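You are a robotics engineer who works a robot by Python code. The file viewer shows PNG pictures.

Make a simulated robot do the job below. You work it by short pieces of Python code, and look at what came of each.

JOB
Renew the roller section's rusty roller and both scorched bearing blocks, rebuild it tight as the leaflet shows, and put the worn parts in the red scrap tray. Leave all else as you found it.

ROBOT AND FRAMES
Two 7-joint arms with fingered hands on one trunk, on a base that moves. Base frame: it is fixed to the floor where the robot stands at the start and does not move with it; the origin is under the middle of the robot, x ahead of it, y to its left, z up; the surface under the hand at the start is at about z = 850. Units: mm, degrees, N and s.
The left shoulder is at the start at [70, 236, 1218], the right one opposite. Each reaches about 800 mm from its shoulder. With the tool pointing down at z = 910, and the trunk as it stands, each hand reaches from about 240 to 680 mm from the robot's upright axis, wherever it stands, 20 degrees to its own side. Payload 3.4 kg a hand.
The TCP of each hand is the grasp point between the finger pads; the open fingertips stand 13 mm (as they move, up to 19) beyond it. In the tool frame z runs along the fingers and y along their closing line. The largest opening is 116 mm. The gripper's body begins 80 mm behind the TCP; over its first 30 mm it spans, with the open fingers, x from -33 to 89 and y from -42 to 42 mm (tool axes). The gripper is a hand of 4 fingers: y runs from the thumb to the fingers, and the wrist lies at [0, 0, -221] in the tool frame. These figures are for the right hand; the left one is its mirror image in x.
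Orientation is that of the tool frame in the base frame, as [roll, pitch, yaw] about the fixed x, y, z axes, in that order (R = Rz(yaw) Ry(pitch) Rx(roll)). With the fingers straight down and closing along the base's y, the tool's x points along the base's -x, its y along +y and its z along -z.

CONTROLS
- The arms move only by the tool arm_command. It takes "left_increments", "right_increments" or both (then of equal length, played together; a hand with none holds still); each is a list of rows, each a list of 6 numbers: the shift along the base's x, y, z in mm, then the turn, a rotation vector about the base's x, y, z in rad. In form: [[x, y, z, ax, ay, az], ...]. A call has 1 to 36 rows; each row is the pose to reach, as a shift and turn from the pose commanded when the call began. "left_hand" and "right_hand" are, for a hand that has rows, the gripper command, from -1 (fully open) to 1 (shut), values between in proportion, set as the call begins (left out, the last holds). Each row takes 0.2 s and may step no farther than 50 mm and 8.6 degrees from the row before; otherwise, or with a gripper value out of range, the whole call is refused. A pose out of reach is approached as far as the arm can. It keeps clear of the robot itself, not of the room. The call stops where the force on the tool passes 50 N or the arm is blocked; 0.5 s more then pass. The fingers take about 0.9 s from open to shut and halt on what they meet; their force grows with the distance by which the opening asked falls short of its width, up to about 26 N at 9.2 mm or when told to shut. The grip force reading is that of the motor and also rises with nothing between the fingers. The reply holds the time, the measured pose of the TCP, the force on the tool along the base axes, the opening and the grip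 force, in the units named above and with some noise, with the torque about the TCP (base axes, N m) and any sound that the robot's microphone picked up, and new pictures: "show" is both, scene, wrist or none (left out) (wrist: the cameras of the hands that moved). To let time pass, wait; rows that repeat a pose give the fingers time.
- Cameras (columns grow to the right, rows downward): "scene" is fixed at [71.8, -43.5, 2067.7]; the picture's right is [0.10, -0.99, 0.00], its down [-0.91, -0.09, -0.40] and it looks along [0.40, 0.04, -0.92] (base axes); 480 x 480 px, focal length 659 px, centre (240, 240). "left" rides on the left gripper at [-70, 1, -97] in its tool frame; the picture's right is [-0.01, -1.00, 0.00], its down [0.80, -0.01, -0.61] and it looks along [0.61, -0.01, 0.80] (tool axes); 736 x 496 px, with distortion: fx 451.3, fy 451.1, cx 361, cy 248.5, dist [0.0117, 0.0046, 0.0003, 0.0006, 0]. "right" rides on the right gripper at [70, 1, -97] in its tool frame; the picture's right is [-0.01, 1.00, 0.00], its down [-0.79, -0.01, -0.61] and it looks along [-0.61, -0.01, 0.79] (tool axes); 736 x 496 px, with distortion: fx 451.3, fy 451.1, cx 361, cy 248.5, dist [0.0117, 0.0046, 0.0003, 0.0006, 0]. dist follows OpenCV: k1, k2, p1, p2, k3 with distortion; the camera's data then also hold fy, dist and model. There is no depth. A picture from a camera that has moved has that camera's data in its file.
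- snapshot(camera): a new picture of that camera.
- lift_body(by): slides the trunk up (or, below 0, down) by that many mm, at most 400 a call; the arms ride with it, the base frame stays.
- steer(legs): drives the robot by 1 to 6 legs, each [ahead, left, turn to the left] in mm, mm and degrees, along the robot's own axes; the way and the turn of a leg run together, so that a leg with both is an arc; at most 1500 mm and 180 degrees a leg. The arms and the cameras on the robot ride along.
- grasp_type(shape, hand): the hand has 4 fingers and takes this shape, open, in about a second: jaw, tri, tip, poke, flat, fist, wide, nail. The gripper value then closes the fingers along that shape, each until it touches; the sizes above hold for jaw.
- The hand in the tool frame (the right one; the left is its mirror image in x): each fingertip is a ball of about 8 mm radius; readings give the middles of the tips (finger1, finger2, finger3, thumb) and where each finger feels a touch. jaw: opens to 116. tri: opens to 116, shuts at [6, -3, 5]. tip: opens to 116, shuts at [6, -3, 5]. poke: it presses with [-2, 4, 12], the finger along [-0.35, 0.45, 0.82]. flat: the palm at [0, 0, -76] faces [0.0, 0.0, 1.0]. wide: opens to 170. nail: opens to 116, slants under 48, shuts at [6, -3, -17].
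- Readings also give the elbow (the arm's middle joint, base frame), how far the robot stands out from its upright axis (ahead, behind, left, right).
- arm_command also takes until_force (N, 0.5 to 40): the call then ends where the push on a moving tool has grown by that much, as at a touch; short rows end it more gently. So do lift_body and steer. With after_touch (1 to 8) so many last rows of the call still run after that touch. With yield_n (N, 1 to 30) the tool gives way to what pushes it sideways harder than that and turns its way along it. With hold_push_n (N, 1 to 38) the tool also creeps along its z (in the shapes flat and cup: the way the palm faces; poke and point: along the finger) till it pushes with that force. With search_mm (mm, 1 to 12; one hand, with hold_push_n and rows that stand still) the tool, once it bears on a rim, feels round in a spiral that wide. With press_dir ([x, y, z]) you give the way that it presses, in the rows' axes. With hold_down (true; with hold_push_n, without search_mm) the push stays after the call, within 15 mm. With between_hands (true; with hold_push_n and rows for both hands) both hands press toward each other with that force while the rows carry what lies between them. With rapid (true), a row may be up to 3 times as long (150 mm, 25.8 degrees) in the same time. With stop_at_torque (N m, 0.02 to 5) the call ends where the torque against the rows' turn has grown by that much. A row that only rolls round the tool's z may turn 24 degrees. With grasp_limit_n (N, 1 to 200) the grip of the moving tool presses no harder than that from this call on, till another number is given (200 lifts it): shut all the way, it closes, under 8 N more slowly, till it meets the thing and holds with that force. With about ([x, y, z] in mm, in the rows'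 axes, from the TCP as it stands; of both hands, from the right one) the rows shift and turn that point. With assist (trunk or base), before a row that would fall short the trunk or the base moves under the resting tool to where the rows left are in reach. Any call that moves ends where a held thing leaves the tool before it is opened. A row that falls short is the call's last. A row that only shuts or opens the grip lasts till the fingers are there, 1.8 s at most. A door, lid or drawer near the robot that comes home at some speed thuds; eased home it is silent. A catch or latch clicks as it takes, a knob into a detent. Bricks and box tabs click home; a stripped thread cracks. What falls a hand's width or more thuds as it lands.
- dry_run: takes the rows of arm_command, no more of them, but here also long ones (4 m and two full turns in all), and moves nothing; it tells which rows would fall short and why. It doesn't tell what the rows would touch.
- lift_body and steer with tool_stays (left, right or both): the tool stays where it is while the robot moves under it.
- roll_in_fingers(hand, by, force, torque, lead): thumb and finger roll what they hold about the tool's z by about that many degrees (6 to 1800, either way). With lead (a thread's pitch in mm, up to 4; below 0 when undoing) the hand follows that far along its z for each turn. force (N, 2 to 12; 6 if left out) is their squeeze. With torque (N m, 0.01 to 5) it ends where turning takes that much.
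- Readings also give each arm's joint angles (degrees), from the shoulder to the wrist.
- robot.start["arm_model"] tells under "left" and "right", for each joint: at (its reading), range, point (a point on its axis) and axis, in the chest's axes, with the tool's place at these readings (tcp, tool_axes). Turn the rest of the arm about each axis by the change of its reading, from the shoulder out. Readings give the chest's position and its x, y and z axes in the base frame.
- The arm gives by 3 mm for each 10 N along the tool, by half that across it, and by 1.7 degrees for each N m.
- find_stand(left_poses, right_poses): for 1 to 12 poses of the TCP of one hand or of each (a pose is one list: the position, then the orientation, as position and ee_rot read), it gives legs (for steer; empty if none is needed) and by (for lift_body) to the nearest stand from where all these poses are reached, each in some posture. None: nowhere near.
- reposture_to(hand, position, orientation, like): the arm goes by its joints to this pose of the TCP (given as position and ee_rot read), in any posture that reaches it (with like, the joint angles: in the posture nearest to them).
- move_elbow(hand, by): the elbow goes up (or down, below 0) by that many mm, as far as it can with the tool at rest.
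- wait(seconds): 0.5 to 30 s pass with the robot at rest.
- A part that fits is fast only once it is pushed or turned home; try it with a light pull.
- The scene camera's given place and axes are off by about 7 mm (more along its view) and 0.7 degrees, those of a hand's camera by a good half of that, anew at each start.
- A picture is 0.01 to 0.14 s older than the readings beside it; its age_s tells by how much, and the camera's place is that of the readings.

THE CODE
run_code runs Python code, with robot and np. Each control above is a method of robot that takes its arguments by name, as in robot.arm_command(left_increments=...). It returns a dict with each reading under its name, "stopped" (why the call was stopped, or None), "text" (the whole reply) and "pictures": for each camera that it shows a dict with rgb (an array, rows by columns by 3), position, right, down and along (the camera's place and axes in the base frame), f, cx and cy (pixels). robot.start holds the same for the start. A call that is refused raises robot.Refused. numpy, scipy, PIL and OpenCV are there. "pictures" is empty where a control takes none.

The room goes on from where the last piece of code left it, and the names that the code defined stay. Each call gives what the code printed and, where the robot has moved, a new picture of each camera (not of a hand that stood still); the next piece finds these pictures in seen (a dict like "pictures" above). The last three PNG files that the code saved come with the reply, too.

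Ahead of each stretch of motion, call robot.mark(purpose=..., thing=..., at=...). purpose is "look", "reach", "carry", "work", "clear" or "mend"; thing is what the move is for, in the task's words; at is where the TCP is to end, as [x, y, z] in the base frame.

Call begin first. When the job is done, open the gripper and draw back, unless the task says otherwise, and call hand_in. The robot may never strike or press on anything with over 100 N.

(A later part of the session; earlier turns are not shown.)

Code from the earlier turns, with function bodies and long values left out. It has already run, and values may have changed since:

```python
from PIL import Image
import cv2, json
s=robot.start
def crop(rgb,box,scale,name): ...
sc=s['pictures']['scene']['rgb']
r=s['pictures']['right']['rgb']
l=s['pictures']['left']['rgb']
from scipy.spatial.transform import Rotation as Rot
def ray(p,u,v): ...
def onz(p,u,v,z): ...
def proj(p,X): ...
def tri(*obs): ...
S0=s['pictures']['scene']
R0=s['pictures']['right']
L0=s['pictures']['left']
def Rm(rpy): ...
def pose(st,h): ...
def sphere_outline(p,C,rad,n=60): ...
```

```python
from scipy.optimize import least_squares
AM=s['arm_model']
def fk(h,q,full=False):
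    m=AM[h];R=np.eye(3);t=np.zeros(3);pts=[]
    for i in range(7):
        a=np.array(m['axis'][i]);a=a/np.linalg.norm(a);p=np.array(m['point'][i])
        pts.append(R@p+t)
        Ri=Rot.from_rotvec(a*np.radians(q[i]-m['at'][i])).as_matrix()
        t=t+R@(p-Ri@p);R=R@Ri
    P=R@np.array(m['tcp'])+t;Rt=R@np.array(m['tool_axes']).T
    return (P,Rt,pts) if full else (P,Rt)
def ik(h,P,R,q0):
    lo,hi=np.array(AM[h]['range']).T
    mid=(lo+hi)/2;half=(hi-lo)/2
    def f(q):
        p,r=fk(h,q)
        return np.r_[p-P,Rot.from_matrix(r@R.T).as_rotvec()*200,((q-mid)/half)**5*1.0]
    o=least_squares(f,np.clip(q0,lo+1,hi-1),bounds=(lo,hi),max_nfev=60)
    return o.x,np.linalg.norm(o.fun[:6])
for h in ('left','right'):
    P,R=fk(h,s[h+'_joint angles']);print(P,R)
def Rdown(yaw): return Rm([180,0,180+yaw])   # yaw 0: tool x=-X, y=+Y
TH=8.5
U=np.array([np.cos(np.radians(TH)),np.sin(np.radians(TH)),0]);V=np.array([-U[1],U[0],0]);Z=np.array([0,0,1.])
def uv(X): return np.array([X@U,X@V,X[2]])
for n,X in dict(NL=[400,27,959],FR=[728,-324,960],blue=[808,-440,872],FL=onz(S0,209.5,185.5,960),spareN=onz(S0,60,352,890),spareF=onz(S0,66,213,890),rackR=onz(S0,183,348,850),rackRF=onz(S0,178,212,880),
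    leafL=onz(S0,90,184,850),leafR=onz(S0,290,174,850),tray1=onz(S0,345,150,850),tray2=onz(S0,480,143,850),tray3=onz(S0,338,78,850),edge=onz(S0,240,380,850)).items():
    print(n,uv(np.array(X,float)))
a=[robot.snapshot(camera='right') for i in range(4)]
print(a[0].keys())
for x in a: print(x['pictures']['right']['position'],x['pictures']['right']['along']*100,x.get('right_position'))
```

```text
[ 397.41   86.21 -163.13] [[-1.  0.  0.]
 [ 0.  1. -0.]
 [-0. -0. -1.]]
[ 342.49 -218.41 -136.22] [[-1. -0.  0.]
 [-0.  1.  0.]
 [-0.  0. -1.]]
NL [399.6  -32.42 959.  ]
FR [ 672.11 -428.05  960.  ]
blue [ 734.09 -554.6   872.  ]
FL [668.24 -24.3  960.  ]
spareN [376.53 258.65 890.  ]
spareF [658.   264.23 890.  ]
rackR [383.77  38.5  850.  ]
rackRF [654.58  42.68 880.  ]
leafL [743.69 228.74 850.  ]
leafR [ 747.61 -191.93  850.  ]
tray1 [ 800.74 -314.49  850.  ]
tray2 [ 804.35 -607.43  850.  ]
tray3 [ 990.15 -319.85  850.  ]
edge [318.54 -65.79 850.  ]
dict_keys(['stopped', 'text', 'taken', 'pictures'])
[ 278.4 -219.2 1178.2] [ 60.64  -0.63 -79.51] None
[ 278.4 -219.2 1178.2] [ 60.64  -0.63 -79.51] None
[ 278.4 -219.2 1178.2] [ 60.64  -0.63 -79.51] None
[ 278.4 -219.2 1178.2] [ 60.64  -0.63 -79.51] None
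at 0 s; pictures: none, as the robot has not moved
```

```python
def W(u,v,z): return u*U+v*V+z*Z
def reach_test(h,su,sv,zc,u,v,z,yaw=0,tilt=0):
    P=np.array([u-su,v-sv,z-zc]);R=Rot.from_euler('y',-tilt,degrees=True).as_matrix()@Rdown(yaw)
    best=None
    seeds=[AM['left']['at'],[40,60,-40,90,-60,80,0],[20,40,0,90,0,60,0]] if h=='left' else [AM['right']['at'],[40,60,40,90,60,80,0],[87,35,76,113,88,102,12],[40,60,-40,90,-60,80,0]]
    for q0 in seeds:
        q,e=ik(h,P,R,np.array(q0,float))
        lo,hi=np.array(AM[h]['range']).T
        m=min((q-lo).min(),(hi-q).min())
        if best is None or (e<1,m)>(best[1]<1,best[2]): best=(q,e,m)
    return best
for su,sv,zc in [(120,-230,1218),(150,-230,1260),(120,-260,1260)]:
    print(su,sv,zc)
    for n,h,a in [('NL','left',(400,-30,950)),('NLbar','left',(400,-60,930)),('NLtable','left',(350,-60,860)),('FL','left',(670,-25,950)),('spare','left',(517,260,890)),('place','left',(535,-160,915)),
                  ('NR','right',(400,-430,950)),('FR','right',(672,-428,950)),('blue','right',(734,-555,870)),('fblock','right',(670,-160,920)),('nblock','right',(400,-160,920)),('tray','right',(860,-480,910,0,35))]:
        q,e,m=reach_test(h,su,sv,zc,*a)
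        print('  ',n,q.round(0),round(e,1),round(m),fk(h,q,True)[2][3].round())
```

```text
120 -230 1218
   NL [  73.   69.  -85.  144. -101.   89.  -16.] 9.2 0 [185. 483. -34.]
   NLbar [  82.   62.  -99.  144. -105.   84.   -7.] 1.2 0 [218. 465. -26.]
   NLtable [  46.   61.  -85.  144. -128.   88.   -7.] 8.8 0 [ 181.  463. -107.]
   FL [ 90.  37. -99.  78. -88.  81. -50.] 0.0 34 [303. 378.  -2.]
   spare [ 53.  87. -71.  96. -94.  73. -81.] 0.0 42 [106. 508. -17.]
   place [  87.   31. -101.  106.  -96.   79.  -14.] 0.0 36 [316. 352. -18.]
   NR [-39. 134.  26. 144. -83.  52. 165.] 9.4 0 [ 212. -424.  139.]
   FR [  91.   36. -100.   77.  -87.   81.  131.] 0.0 34 [ 306. -372.   -1.]
   blue [ 77.  27. -90.  34. -91.  77.  97.] 0.0 32 [ 317. -334.  -57.]
   fblock [ 81. -19. -91.  24. -95.  83. 134.] 0.1 4 [ 312. -117.  -38.]
   nblock [  92.    2. -105.  110.  -93.   75. -162.] 0.0 10 [ 341. -217.    4.]
   tray [  74.   23.  -83.   41. -114.   47.  115.] 0.0 39 [ 321. -316.  -68.]
150 -230 1260
   NL [  46.   67.  -70.  144. -113.   92.  -16.] 19.6 0 [167. 479. -83.]
   NLbar [  57.   61.  -87.  144. -119.   88.   -7.] 8.3 0 [199. 463. -83.]
   NLtable [  48.   62. -101.  144. -141.   80.   -1.] 1.7 0 [ 179.  464. -106.]
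   FL [ 84.  41. -97.  86. -94.  79. -45.] 0.0 36 [290. 395. -27.]
   spare [ 28.  90. -54.  99. -95.  64. -80.] 0.0 45 [ 94. 510. -15.]
   place [  79.   32. -101.  110. -105.   78.   -9.] 0.0 34 [309. 356. -52.]
   NR [-43. 147.  18. 144. -88.  37. 172.] 20.3 0 [ 247. -377.  153.]
   FR [ 83.  40. -96.  85. -94.  79. 135.] 0.0 36 [ 293. -390.  -30.]
   blue [ 71.  34. -89.  48. -95.  73. 104.] 0.0 42 [ 296. -367.  -76.]
   fblock [  76.  -11.  -92.   42. -100.   81.  144.] 0.0 12 [ 322. -156.  -64.]
   nblock [  88.   -1. -110.  111. -100.   72. -156.] 0.0 16 [ 340. -205.  -21.]
   tray [  68.   29.  -82.   53. -123.   45.  123.] 0.0 41 [ 303. -343.  -91.]
120 -260 1260
   NL [  59.   77.  -81.  144. -111.   83.  -22.] 2.7 0 [145. 497. -42.]
   NLbar [  68.   69.  -96.  142. -115.   81.  -14.] 0.0 2 [181. 482. -48.]
   NLtable [  49.   69.  -97.  142. -136.   76.  -10.] 0.0 2 [159. 481. -85.]
   FL [ 84.  40. -96.  76. -92.  79. -53.] 0.0 36 [294. 389. -28.]
   spare [ 49.  84. -72.  87. -93.  67. -87.] 0.0 48 [116. 505. -31.]
   place [  79.   36. -100.  106. -103.   77.  -17.] 0.0 38 [301. 373. -50.]
   NR [  39.   59.  -62.  143. -119.   98.  166.] 0.0 1 [ 180. -457. -118.]
   FR [ 81.  31. -93.  73. -95.  81. 133.] 0.0 34 [ 314. -351.  -38.]
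   blue [ 72.  19. -88.  26. -94.  73.  96.] 0.0 24 [ 322. -299.  -80.]
   fblock [  76.  -23.  -90.   21. -100.   77.  135.] 14.9 0 [ 300. -102.  -58.]
   nblock [  85.   -5. -108.  100.  -98.   74. -163.] 0.0 9 [ 336. -186.  -30.]
   tray [  73.   15.  -92.   31. -108.   40.  116.] 0.0 29 [ 327. -277.  -78.]
at 0 s; pictures: none, as the robot has not moved
```

```python
PICS=[]
def keep(tag,cams=('left','right','scene')):
    out={}
    for c in cams:
        p=robot.snapshot(camera=c)['pictures'][c];p['tag']=tag;p['cam']=c;PICS.append(p);out[c]=p
    print('pics',{c:len(PICS)-len(cams)+i for i,c in enumerate(cams)})
    return out
for c in ('left','right','scene'):
    p=s['pictures'][c];p['tag']='start';p['cam']=c;PICS.append(p)
robot.mark(purpose='reach',thing='star knobs of the roller section',at=list(W(418,-449,1081)))
st=robot.steer(legs=[[86.6,-224,8.5]])
print(st['text'])
K=keep('stand1')
print(K['scene']['position'],K['scene']['along'])
```

```text
time_s: 2.3
left_position: [488.8, -77.9, 1053.3]
left_ee_rot: [179.9, -0.2, -171.3]
left_wrist_force: [-0.9, -0.7, -0.1]
left_torque: [0.04, -0.01, -0.01]
left_opening: 116.1
left_grasp_force: 0.1
left_shape: jaw
left_fingertips: [[-19.7, 66.0, 4.5], [19.3, 66.5, 5.1], [18.3, -65.4, 4.4], [-18.4, -66.2, 4.7]]
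left_joint angles: [86.9, 34.9, -76.3, 113.0, -87.7, 102.0, -12.0]
left_elbow: [358.0, 190.6, 1213.2]
right_position: [481.1, -386.4, 1080.5]
right_ee_rot: [179.8, -0.2, -171.3]
right_wrist_force: [-0.3, 0.1, 0.3]
right_torque: [-0.01, 0.01, 0.0]
right_opening: 115.8
right_grasp_force: 0.1
right_shape: jaw
right_fingertips: [[18.7, 66.3, 5.3], [-19.0, 65.8, 5.2], [-18.7, -66.2, 4.8], [19.3, -66.0, 5.1]]
right_joint angles: [-15.7, 131.9, 27.6, 132.0, -54.5, 68.8, 141.3]
right_elbow: [312.4, -621.3, 1399.8]
trunk travel left (down, up): [-725.0, 215.0]
robot x, y, heading: [106.3, -221.7, 9.0]
stands out: [499.0, 263.0, 433.0, 508.0]
chest position: [107.4, -222.8, 1217.2]
chest axes: [[0.9886, 0.1505, -0.0029], [-0.1505, 0.9886, 0.0015], [0.0031, -0.001, 1.0]]
pics {'left': 3, 'right': 4, 'scene': 5}
[  71.8  -43.5 2067.7] [ 0.4   0.04 -0.92]
at 2 s; pictures: scene, right, left
```

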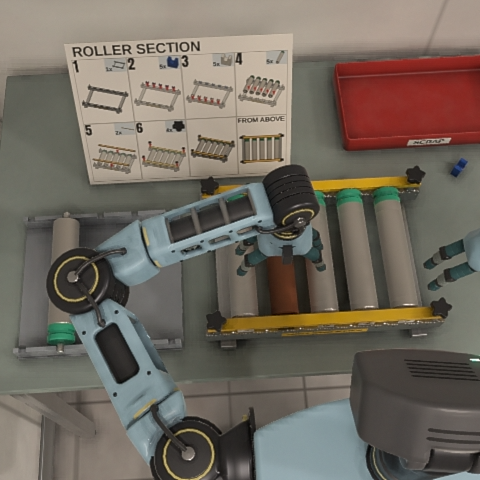

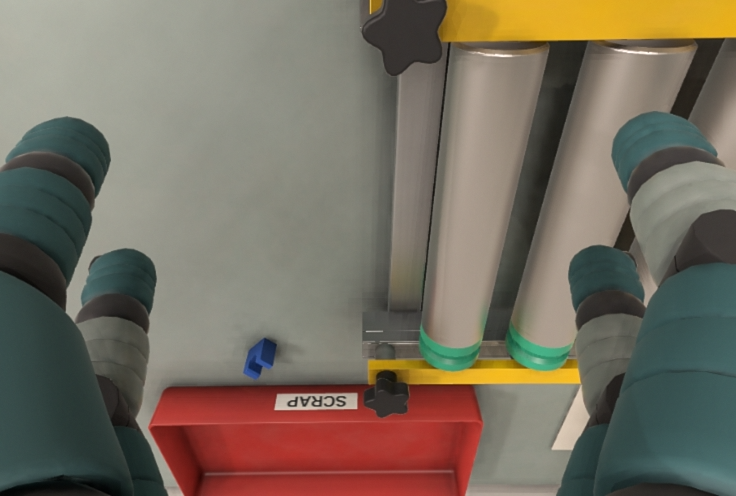

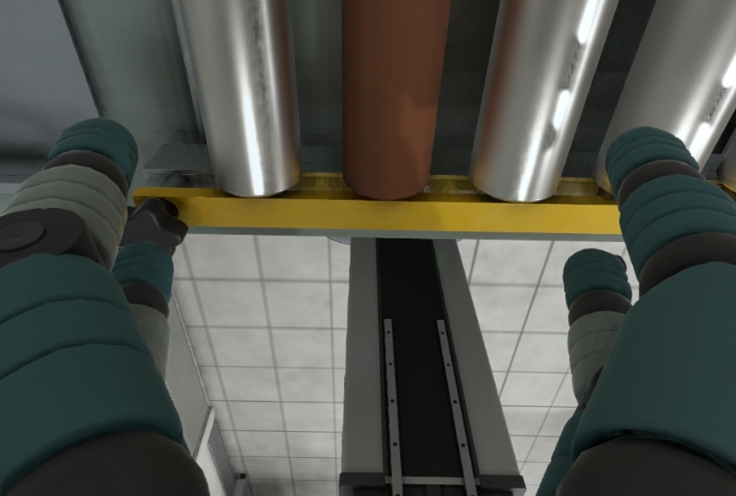

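```python
def ortho(p,z,u0,u1,v0,v1,sc_=1.0):
    us=np.arange(u1,u0,-1/sc_);vs=np.arange(v1,v0,-1/sc_)
    uu,vv=np.meshgrid(us,vs,indexing='ij')
    X=uu[...,None]*U+vv[...,None]*V+z*Z
    Xr=X.reshape(-1,3)-p['position']
    c=np.stack([Xr@p['right'],Xr@p['down'],Xr@p['along']],1)
    x=c[:,0]/c[:,2];y=c[:,1]/c[:,2]
    k=np.array(p.get('dist',np.zeros(5)));r2=x*x+y*y
    d=1+k[0]*r2+k[1]*r2*r2
    xd=x*d+2*k[2]*x*y+k[3]*(r2+2*x*x);yd=y*d+k[2]*(r2+2*y*y)+2*k[3]*x*y
    mx=(xd*p['f']+p['cx']);my=(yd*p.get('fy',p['f'])+p['cy'])
    mx[c[:,2]<1]=-10
    return cv2.remap(p['rgb'],mx.reshape(uu.shape).astype(np.float32),my.reshape(uu.shape).astype(np.float32),cv2.INTER_CUBIC)
Image.fromarray(np.vstack([ortho(PICS[1],850,280,1050,-1000,500,0.8),ortho(PICS[4],850,280,1050,-1000,500,0.8)])).save('a.png')
crop(PICS[5]['rgb'],(0,150,250,400),5,'b.png')
crop(PICS[5]['rgb'],(230,130,480,380),5,'c.png')
```

```text
at 2 s; pictures: a.png, b.png, c.png
```

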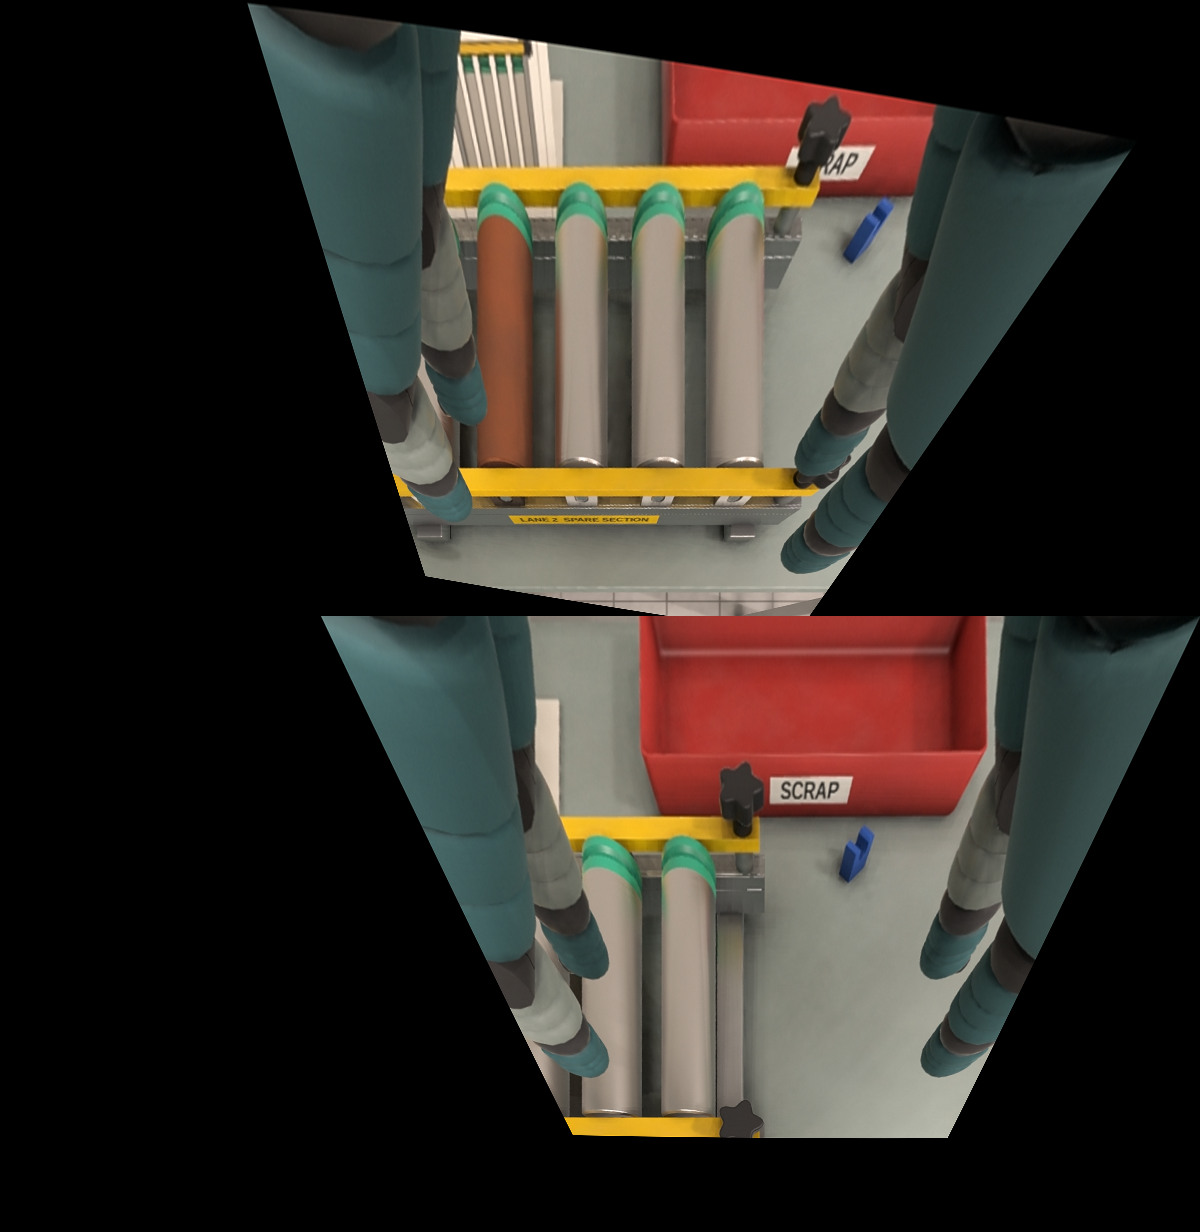

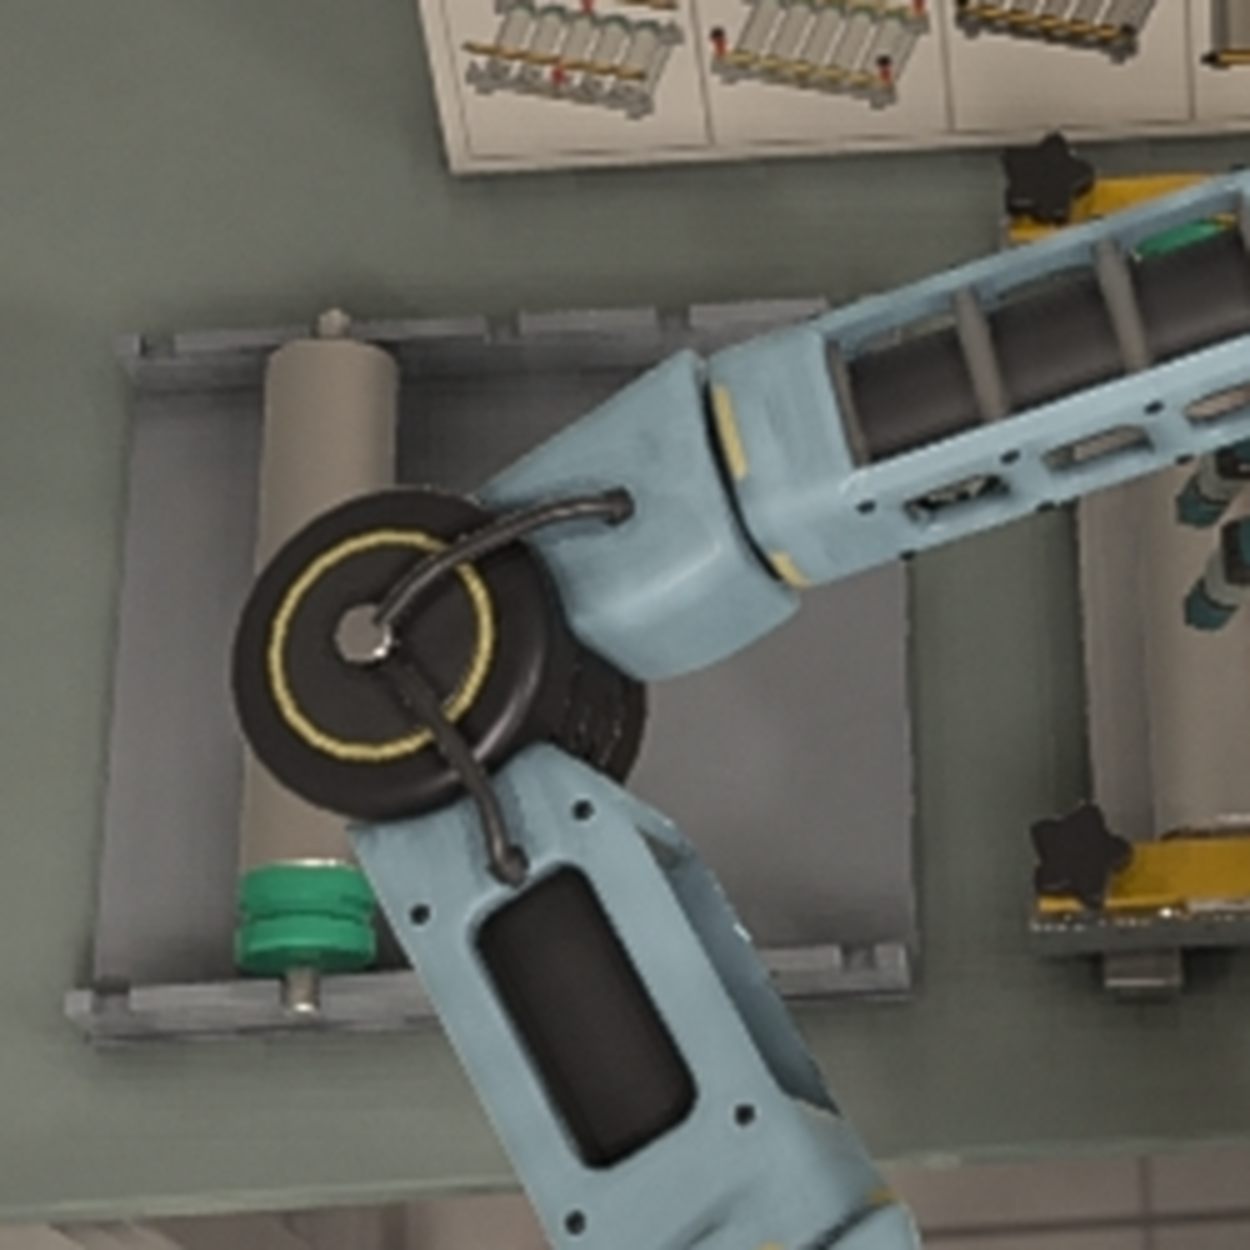

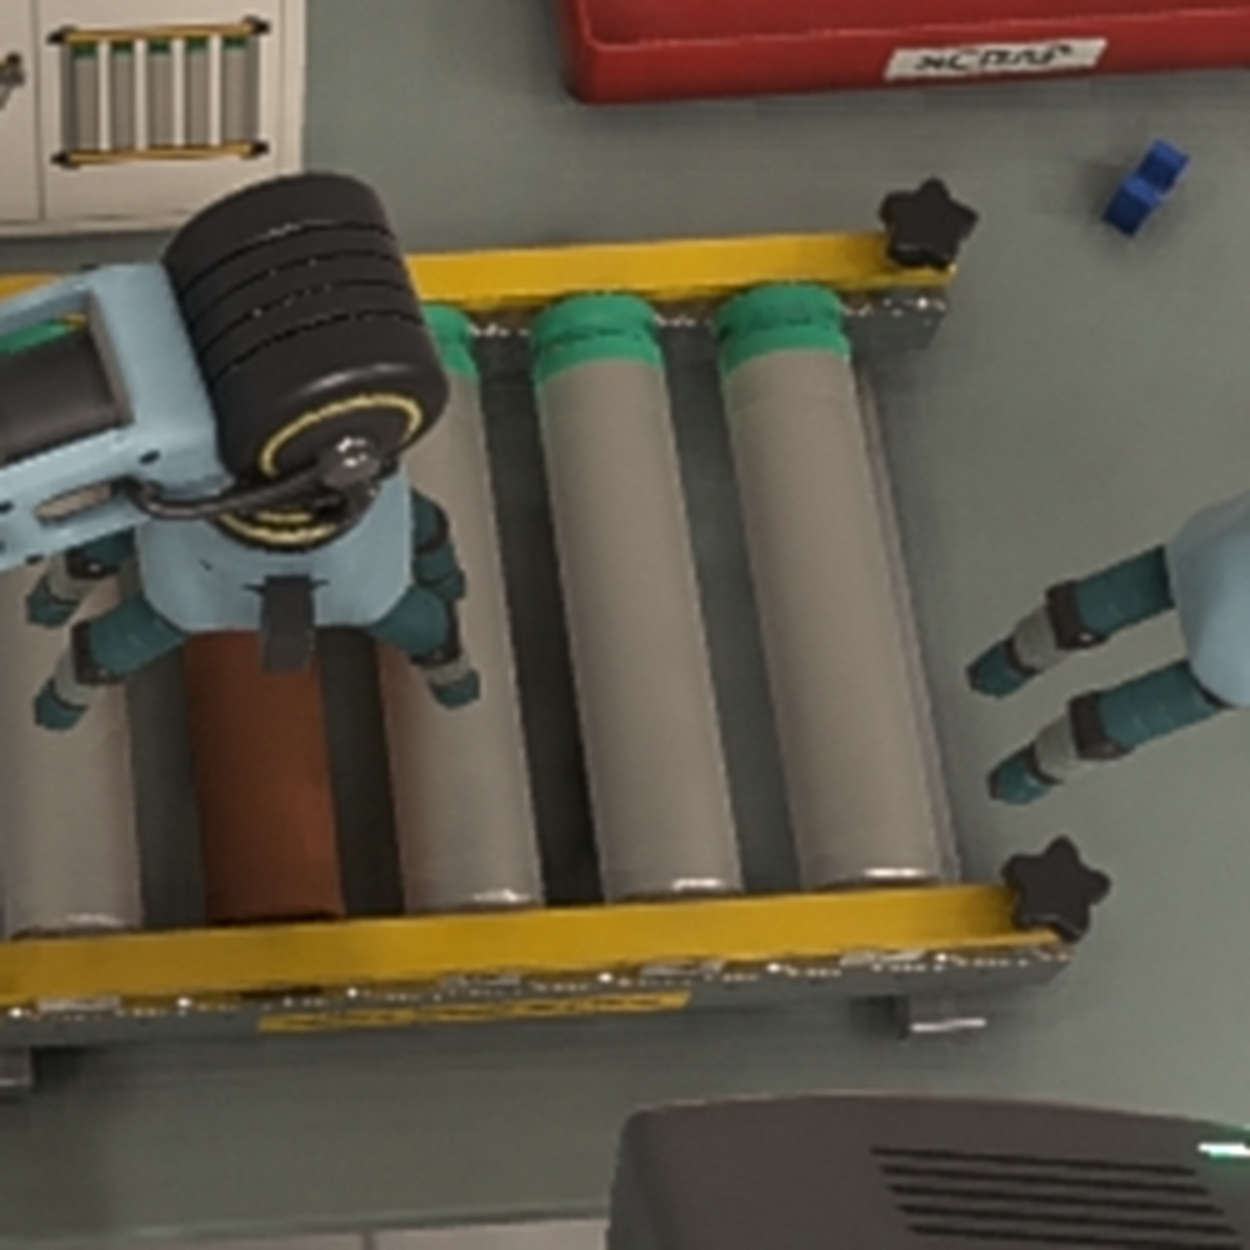

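```python
MOUNT={'left':np.array([-70.,0,-97]),'right':np.array([70.,0,-97])}
# camera axes in the tool frame, from all the pairs so far
for i,stt in ((0,s),(3,st)):
    for j,h in enumerate(('left','right')):
        p=PICS[i+j];P,R=pose(stt,h)
        print(h,R.T@(p['position']-P),(R.T@np.stack([p['right'],p['down'],p['along']],1)).T.round(4).tolist())
def Rt(yaw,tilt=0,roll=0):
    # tool down; yaw relative to the table axes; tilt>0: fingers lean ahead (+U); roll>0: fingers lean to +V
    return Rot.from_rotvec(-V*np.radians(tilt)).as_matrix()@Rot.from_rotvec(U*np.radians(roll)).as_matrix()@Rdown(TH+yaw)
def rows_for(P0,R0,way,n=None,step=35,astep=7.5,ease=True):
    # way: list of (P,R); smooth path through the waypoints
    Ps=[P0]+[np.array(w[0],float) for w in way];Rs=[R0]+[w[1] for w in way]
    seg=[max(np.linalg.norm(Ps[i+1]-Ps[i])/step,np.degrees(Rot.from_matrix(Rs[i+1]@Rs[i].T).magnitude())/astep,1e-6) for i in range(len(way))]
    T=np.r_[0,np.cumsum(seg)]
    need=max(1,int(np.ceil(T[-1]*(1.12 if ease else 1))))
    if n is None: n=need
    t=np.arange(1,n+1)/n
    if ease and n>3: t=t-0.25*np.sin(2*np.pi*t)/(2*np.pi)
    rows=[]
    for x in t*T[-1]:
        i=min(np.searchsorted(T,x-1e-9)-1,len(way)-1);i=max(i,0);f=(x-T[i])/seg[i]
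        P=Ps[i]+(Ps[i+1]-Ps[i])*f
        R=Rot.from_rotvec(Rot.from_matrix(Rs[i+1]@Rs[i].T).as_rotvec()*f).as_matrix()@Rs[i]
        rows.append(list(P-P0)+list(Rot.from_matrix(R@R0.T).as_rotvec()))
    return [[float(a) for a in r_] for r_ in rows]
CUR={h:pose(st,h) for h in ('left','right')}
def plan(left=None,right=None,**kw):
    d={h:w for h,w in (('left',left),('right',right)) if w is not None}
    n=max(len(rows_for(*CUR[h],w,**kw)) for h,w in d.items())
    kw['n']=n
    return {h+'_increments':rows_for(*CUR[h],w,**kw) for h,w in d.items()}
pl=plan(left=[(W(400,-32,1010),Rt(0))],right=[(W(402,-432,1010),Rt(0))])
print(robot.dry_run(**pl)['text'])
```

```text
left [-69.63  -0.12 -95.52] [[-0.0144, -1.0, 0.0021], [0.7955, -0.0127, -0.6057], [0.6057, -0.007, 0.7958]]
right [ 69.3   -0.23 -97.4 ] [[-0.0092, 1.0, 0.0026], [-0.7951, -0.0056, -0.6064], [-0.6064, -0.0077, 0.7951]]
left [-71.22   2.37 -97.45] [[-0.0076, -1.0, -0.0006], [0.7961, -0.0057, -0.6051], [0.6051, -0.0051, 0.7962]]
right [ 68.9   -0.8  -97.26] [[-0.0103, 1.0, 0.0003], [-0.7946, -0.0079, -0.607], [-0.6069, -0.0064, 0.7948]]
every row is in reach
left fingertips at the last pose, as now bent (base frame): [[408.0, 98.0, 1006.0], [371.0, 92.0, 1006.0], [390.0, -38.0, 1006.0], [428.0, -33.0, 1006.0]]
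right fingertips at the last pose, as now bent (base frame): [[431.0, -305.0, 1005.0], [469.0, -299.0, 1005.0], [488.0, -430.0, 1006.0], [451.0, -435.0, 1006.0]]
at 2 s; pictures: scene
```

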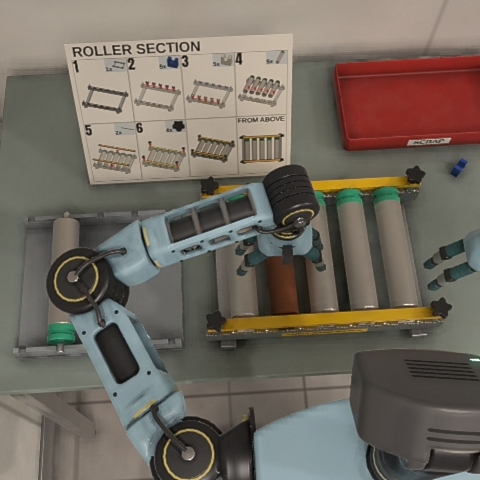

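```python
LOG=[]
def brief(st,hs=('left','right')):
    if st.get('stopped'): print('STOPPED:',st['stopped'])
    for h in hs:
        P,R=pose(st,h)
        yaw=np.degrees(np.arctan2(R[:,1]@(-U),R[:,1]@V))
        print(f"{h}: uvz {uv(P).round(1)} yaw {yaw:.1f} zax {uv(R[:,2]).round(3).tolist()} F {uv(np.array(st[h+'_wrist_force'])).round(1)} T {uv(np.array(st[h+'_torque'])).round(2)} open {st[h+'_opening']} g {st[h+'_grasp_force']} q {np.round(st[h+'_joint angles']).astype(int).tolist()}")
    for k in st:
        if k not in s and k not in('pictures',): print('  ',k,':',st[k])
def go(left=None,right=None,n=None,step=35,astep=7.5,ease=True,hold=0,quiet=False,**kw):
    global st
    pl=plan(left,right,n=n,step=step,astep=astep,ease=ease)
    for k in pl: pl[k]=pl[k]+[pl[k][-1]]*hold
    st=robot.arm_command(**pl,**kw);LOG.append(st)
    for h,w in (('left',left),('right',right)):
        if w is None: continue
        CUR[h]=(np.array(w[-1][0],float),w[-1][1]) if not st.get('stopped') else pose(st,h)
    if not quiet: brief(st,[h for h,w in (('left',left),('right',right)) if w is not None])
    return st
def gv(mm): return float(np.clip(1-2*mm/116,-1,1))
# commanded poses now: mean of the readings
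CUR={'left':(np.array([488.3,-76.9,1053.0]),Rdown(8.8)),'right':(np.array([481.1,-386.4,1080.7]),Rdown(8.7))}
for h in ('left','right'):
    p=PICS[3 if h=='left' else 4];print(h,p['position']-CUR[h][1]@np.array([np.sign(MOUNT[h][0])*70,1,-97]))
robot.mark(purpose='reach',thing='near star knobs',at=list(W(402,-432,1010)))
for h in ('left','right'):
    st=robot.grasp_type(shape='tip',hand=h);print(st[h+'_fingertips'],st[h+'_position'])
st=go(left=[(W(400,-32,1010),Rt(0))],right=[(W(402,-432,1010),Rt(0))],left_hand=gv(56),right_hand=gv(56))
print(st['text'])
K=keep('hoverN')
```

```text
left [ 490.18  -76.6  1053.5 ]
right [ 482.85 -388.3  1081.  ]
[[-19.7, 66.0, 4.5], [19.3, 66.5, 5.1], [18.3, -65.4, 4.4], [-18.4, -66.2, 4.7]] [488.3, -75.3, 1053.9]
[[18.7, 66.3, 5.3], [-19.0, 65.8, 5.2], [-18.7, -66.2, 4.8], [19.3, -66.0, 5.1]] [480.8, -387.0, 1081.2]
left: uvz [ 397.8  -30.1 1011. ] yaw 0.2 zax [-0.002, -0.0, -1.0] F [-0.3 -0.3  0.8] T [0. 0. 0.] open 55.0 g 0.0 q [79, 67, -75, 139, -90, 96, -19]
right: uvz [ 400.6 -431.7 1012.4] yaw 0.2 zax [-0.002, 0.002, -1.0] F [0.1 0.2 0.2] T [-0.01  0.01 -0.02] open 55.6 g 0.1 q [-27, 135, 28, 138, -66, 57, 153]
   left joints allow a turn about the tool's z of : [150.0, -190.0]
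   right joints allow a turn about the tool's z of : [20.0, -330.0]
time_s: 6.5
left_position: [397.9, 29.0, 1011.0]
left_ee_rot: [180.0, -0.1, -171.3]
left_wrist_force: [-0.3, -0.3, 0.8]
left_torque: [0.0, 0.0, 0.0]
left_opening: 55.0
left_grasp_force: 0.0
left_shape: tip
left_fingertips: [[-19.5, 35.1, 4.2], [18.7, 36.1, 5.2], [19.1, -36.1, 5.5], [-19.1, -36.7, 4.9]]
left_joint angles: [78.8, 67.3, -75.1, 138.6, -89.5, 96.2, -19.3]
left_elbow: [227.4, 282.2, 1199.9]
right_position: [460.0, -367.7, 1012.4]
right_ee_rot: [179.9, -0.1, -171.3]
right_wrist_force: [0.1, 0.2, 0.2]
right_torque: [-0.01, 0.01, -0.02]
right_opening: 55.6
right_grasp_force: 0.1
right_shape: tip
right_fingertips: [[19.0, 36.1, 5.1], [-18.8, 35.6, 5.1], [-19.4, -35.8, 4.6], [19.3, -36.3, 3.8]]
right_joint angles: [-27.2, 135.3, 28.1, 138.1, -66.0, 57.0, 152.8]
right_elbow: [351.0, -603.9, 1387.0]
left joints allow a turn about the tool's z of: [150.0, -190.0]
right joints allow a turn about the tool's z of: [20.0, -330.0]
trunk travel left (down, up): [-725.0, 215.0]
robot x, y, heading: [106.3, -221.7, 9.0]
stands out: [424.0, 263.0, 541.0, 492.0]
chest position: [105.5, -220.9, 1218.3]
chest axes: [[0.9886, 0.1506, -0.0018], [-0.1506, 0.9886, -0.0002], [0.0018, 0.0004, 1.0]]
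pics {'left': 6, 'right': 7, 'scene': 8}
at 7 s; pictures: scene, right, left
```

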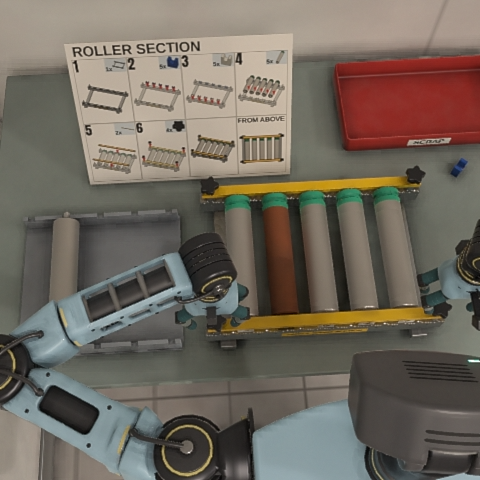

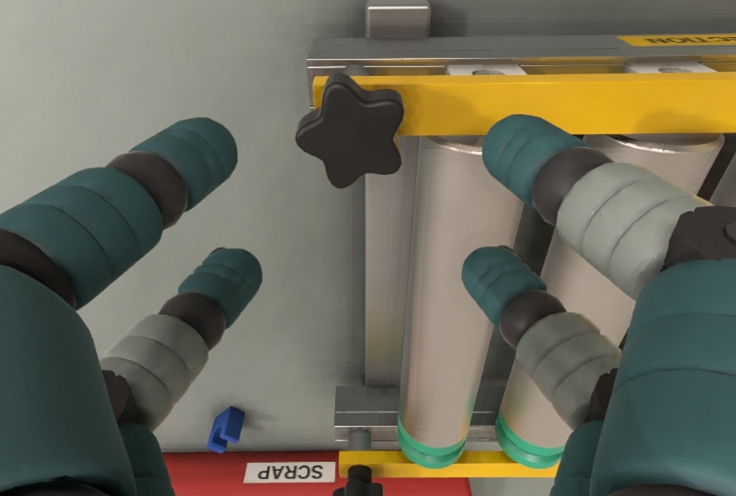

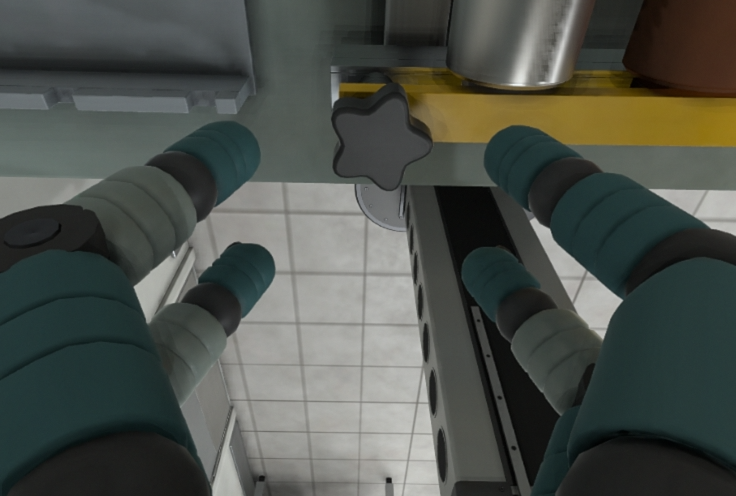

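```python
from PIL import ImageDraw
def zoom(p,box,k,name=None,gamma=1.0,pts=None,lines=None,grid=10):
    rgb=p['rgb'] if isinstance(p,dict) else p
    a=(255*(rgb/255.)**gamma).astype(np.uint8)
    im=Image.fromarray(a).crop(box);im=im.resize((im.width*k,im.height*k),Image.BICUBIC)
    d=ImageDraw.Draw(im)
    f=lambda u,v:((u-box[0]+.5)*k-.5,(v-box[1]+.5)*k-.5)
    if grid:
        for u in range(-(-box[0]//grid)*grid,box[2],grid):
            x=f(u,0)[0];d.line([(x,0),(x,6)],fill=(255,255,0));d.text((x+2,6),str(u),fill=(255,255,0))
        for v in range(-(-box[1]//grid)*grid,box[3],grid):
            y=f(0,v)[1];d.line([(0,y),(6,y)],fill=(255,255,0));d.text((8,y-5),str(v),fill=(255,255,0))
    if pts is not None:
        for u,v in np.atleast_2d(pts):
            x,y=f(u,v);d.ellipse([x-2,y-2,x+2,y+2],outline=(255,0,0))
    if lines is not None:
        for L in lines: d.line([f(u,v) for u,v in L],fill=(255,0,255),width=1)
    if name: im.save(name)
    return im
zoom(PICS[7],(280,0,540,200),5,'a.png',gamma=.7)
zoom(PICS[6],(310,20,570,200),5,'b.png',gamma=.6)
zoom(PICS[7],(190,370,450,496),5,'c.png',gamma=.7)
```

```text
at 7 s; pictures: a.png, b.png, c.png
```

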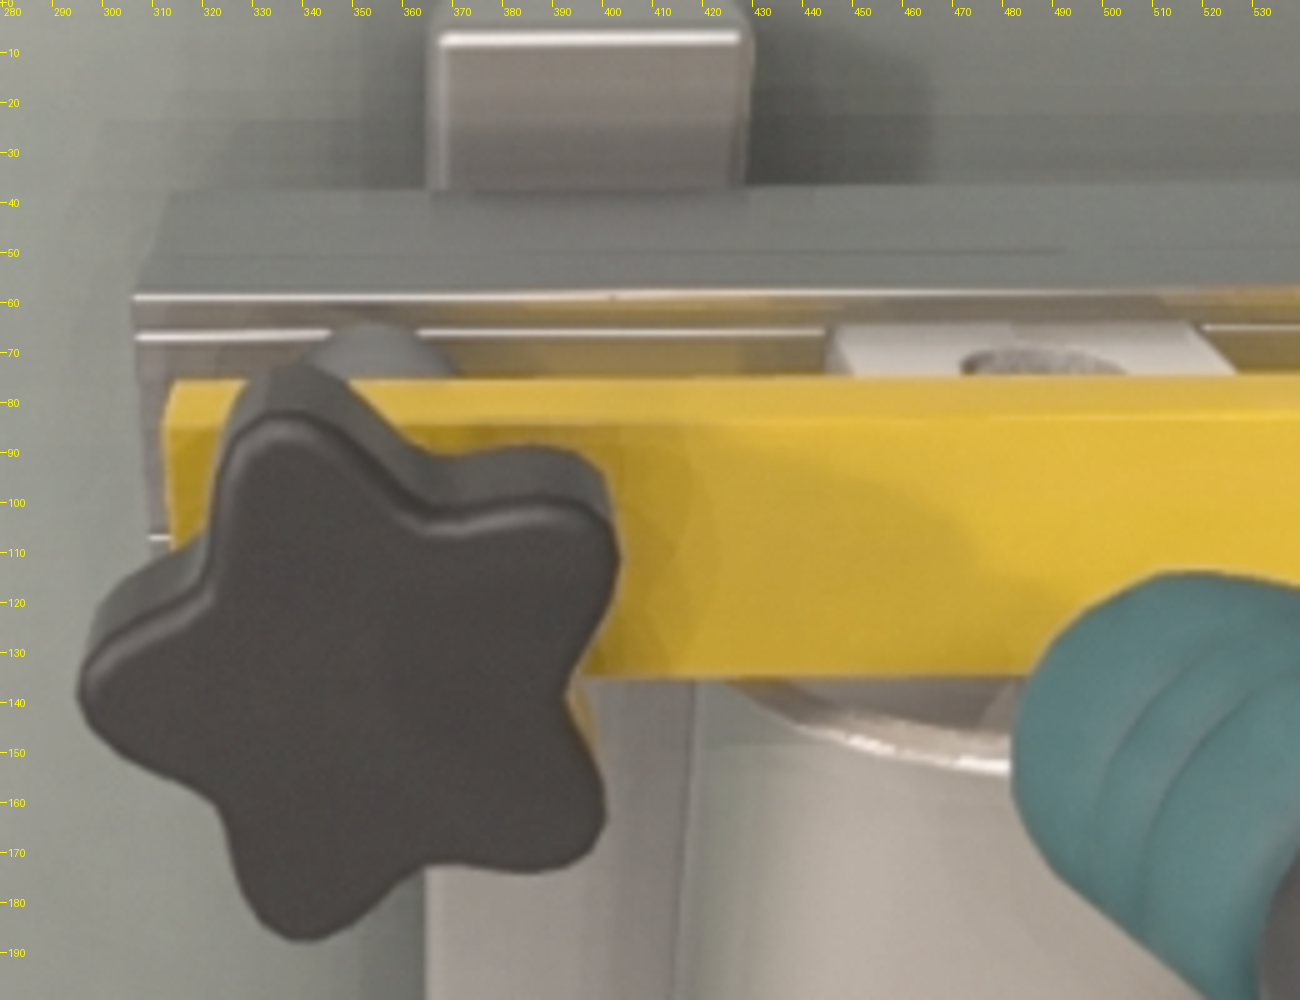

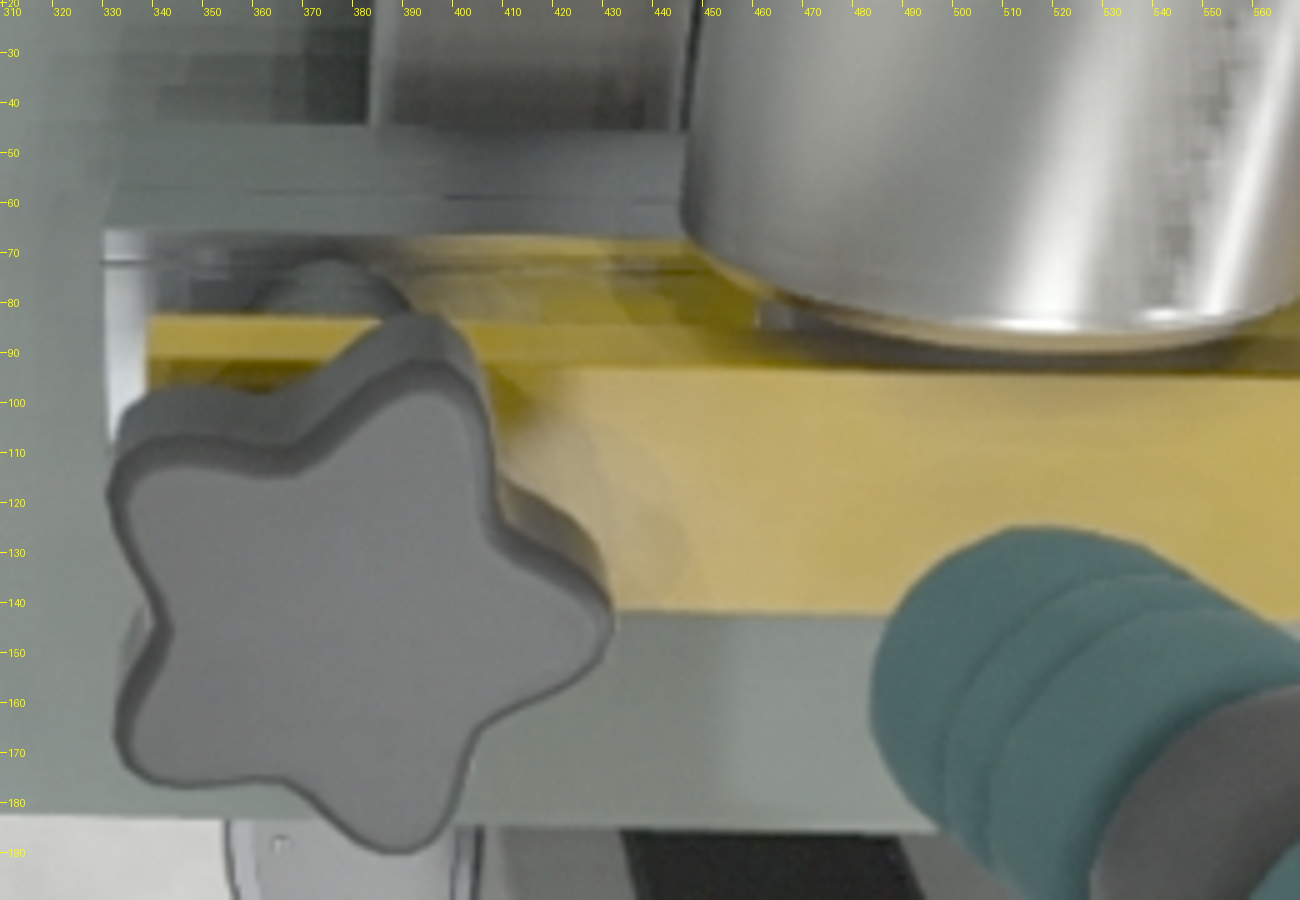

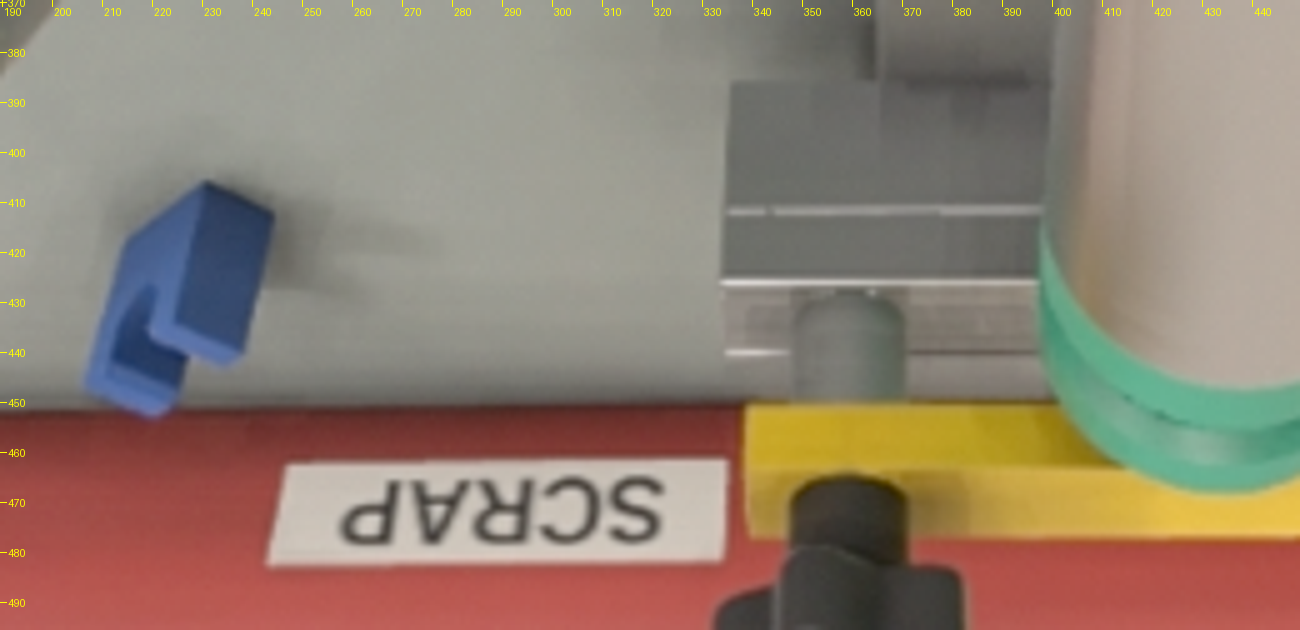

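```python
def sheet(items,name,cols=2):
    ims=[zoom(*it[:3],**(it[3] if len(it)>3 else {})) for it in items]
    rows=[ims[i:i+cols] for i in range(0,len(ims),cols)]
    Wd=max(sum(i.width+6 for i in r_) for r_ in rows);H=sum(max(i.height for i in r_)+6 for r_ in rows)
    o=Image.new('RGB',(Wd,H));y=0
    for r_ in rows:
        x=0
        for i in r_: o.paste(i,(x,y));x+=i.width+6
        y+=max(i.height for i in r_)+6
    o.save(name)
g={'gamma':.7}
zoom(PICS[4],(230,300,490,430),5,'a.png',gamma=.7)
sheet([(PICS[4],(350,0,480,90),5,g),(PICS[0],(425,25,565,160),5,g),(PICS[3],(110,135,240,260),5,g),(PICS[1],(80,140,220,280),5,g)],'b.png')
zoom(PICS[1],(150,385,410,496),5,'c.png',gamma=.7)
```

```text
at 7 s; pictures: a.png, b.png, c.png
```

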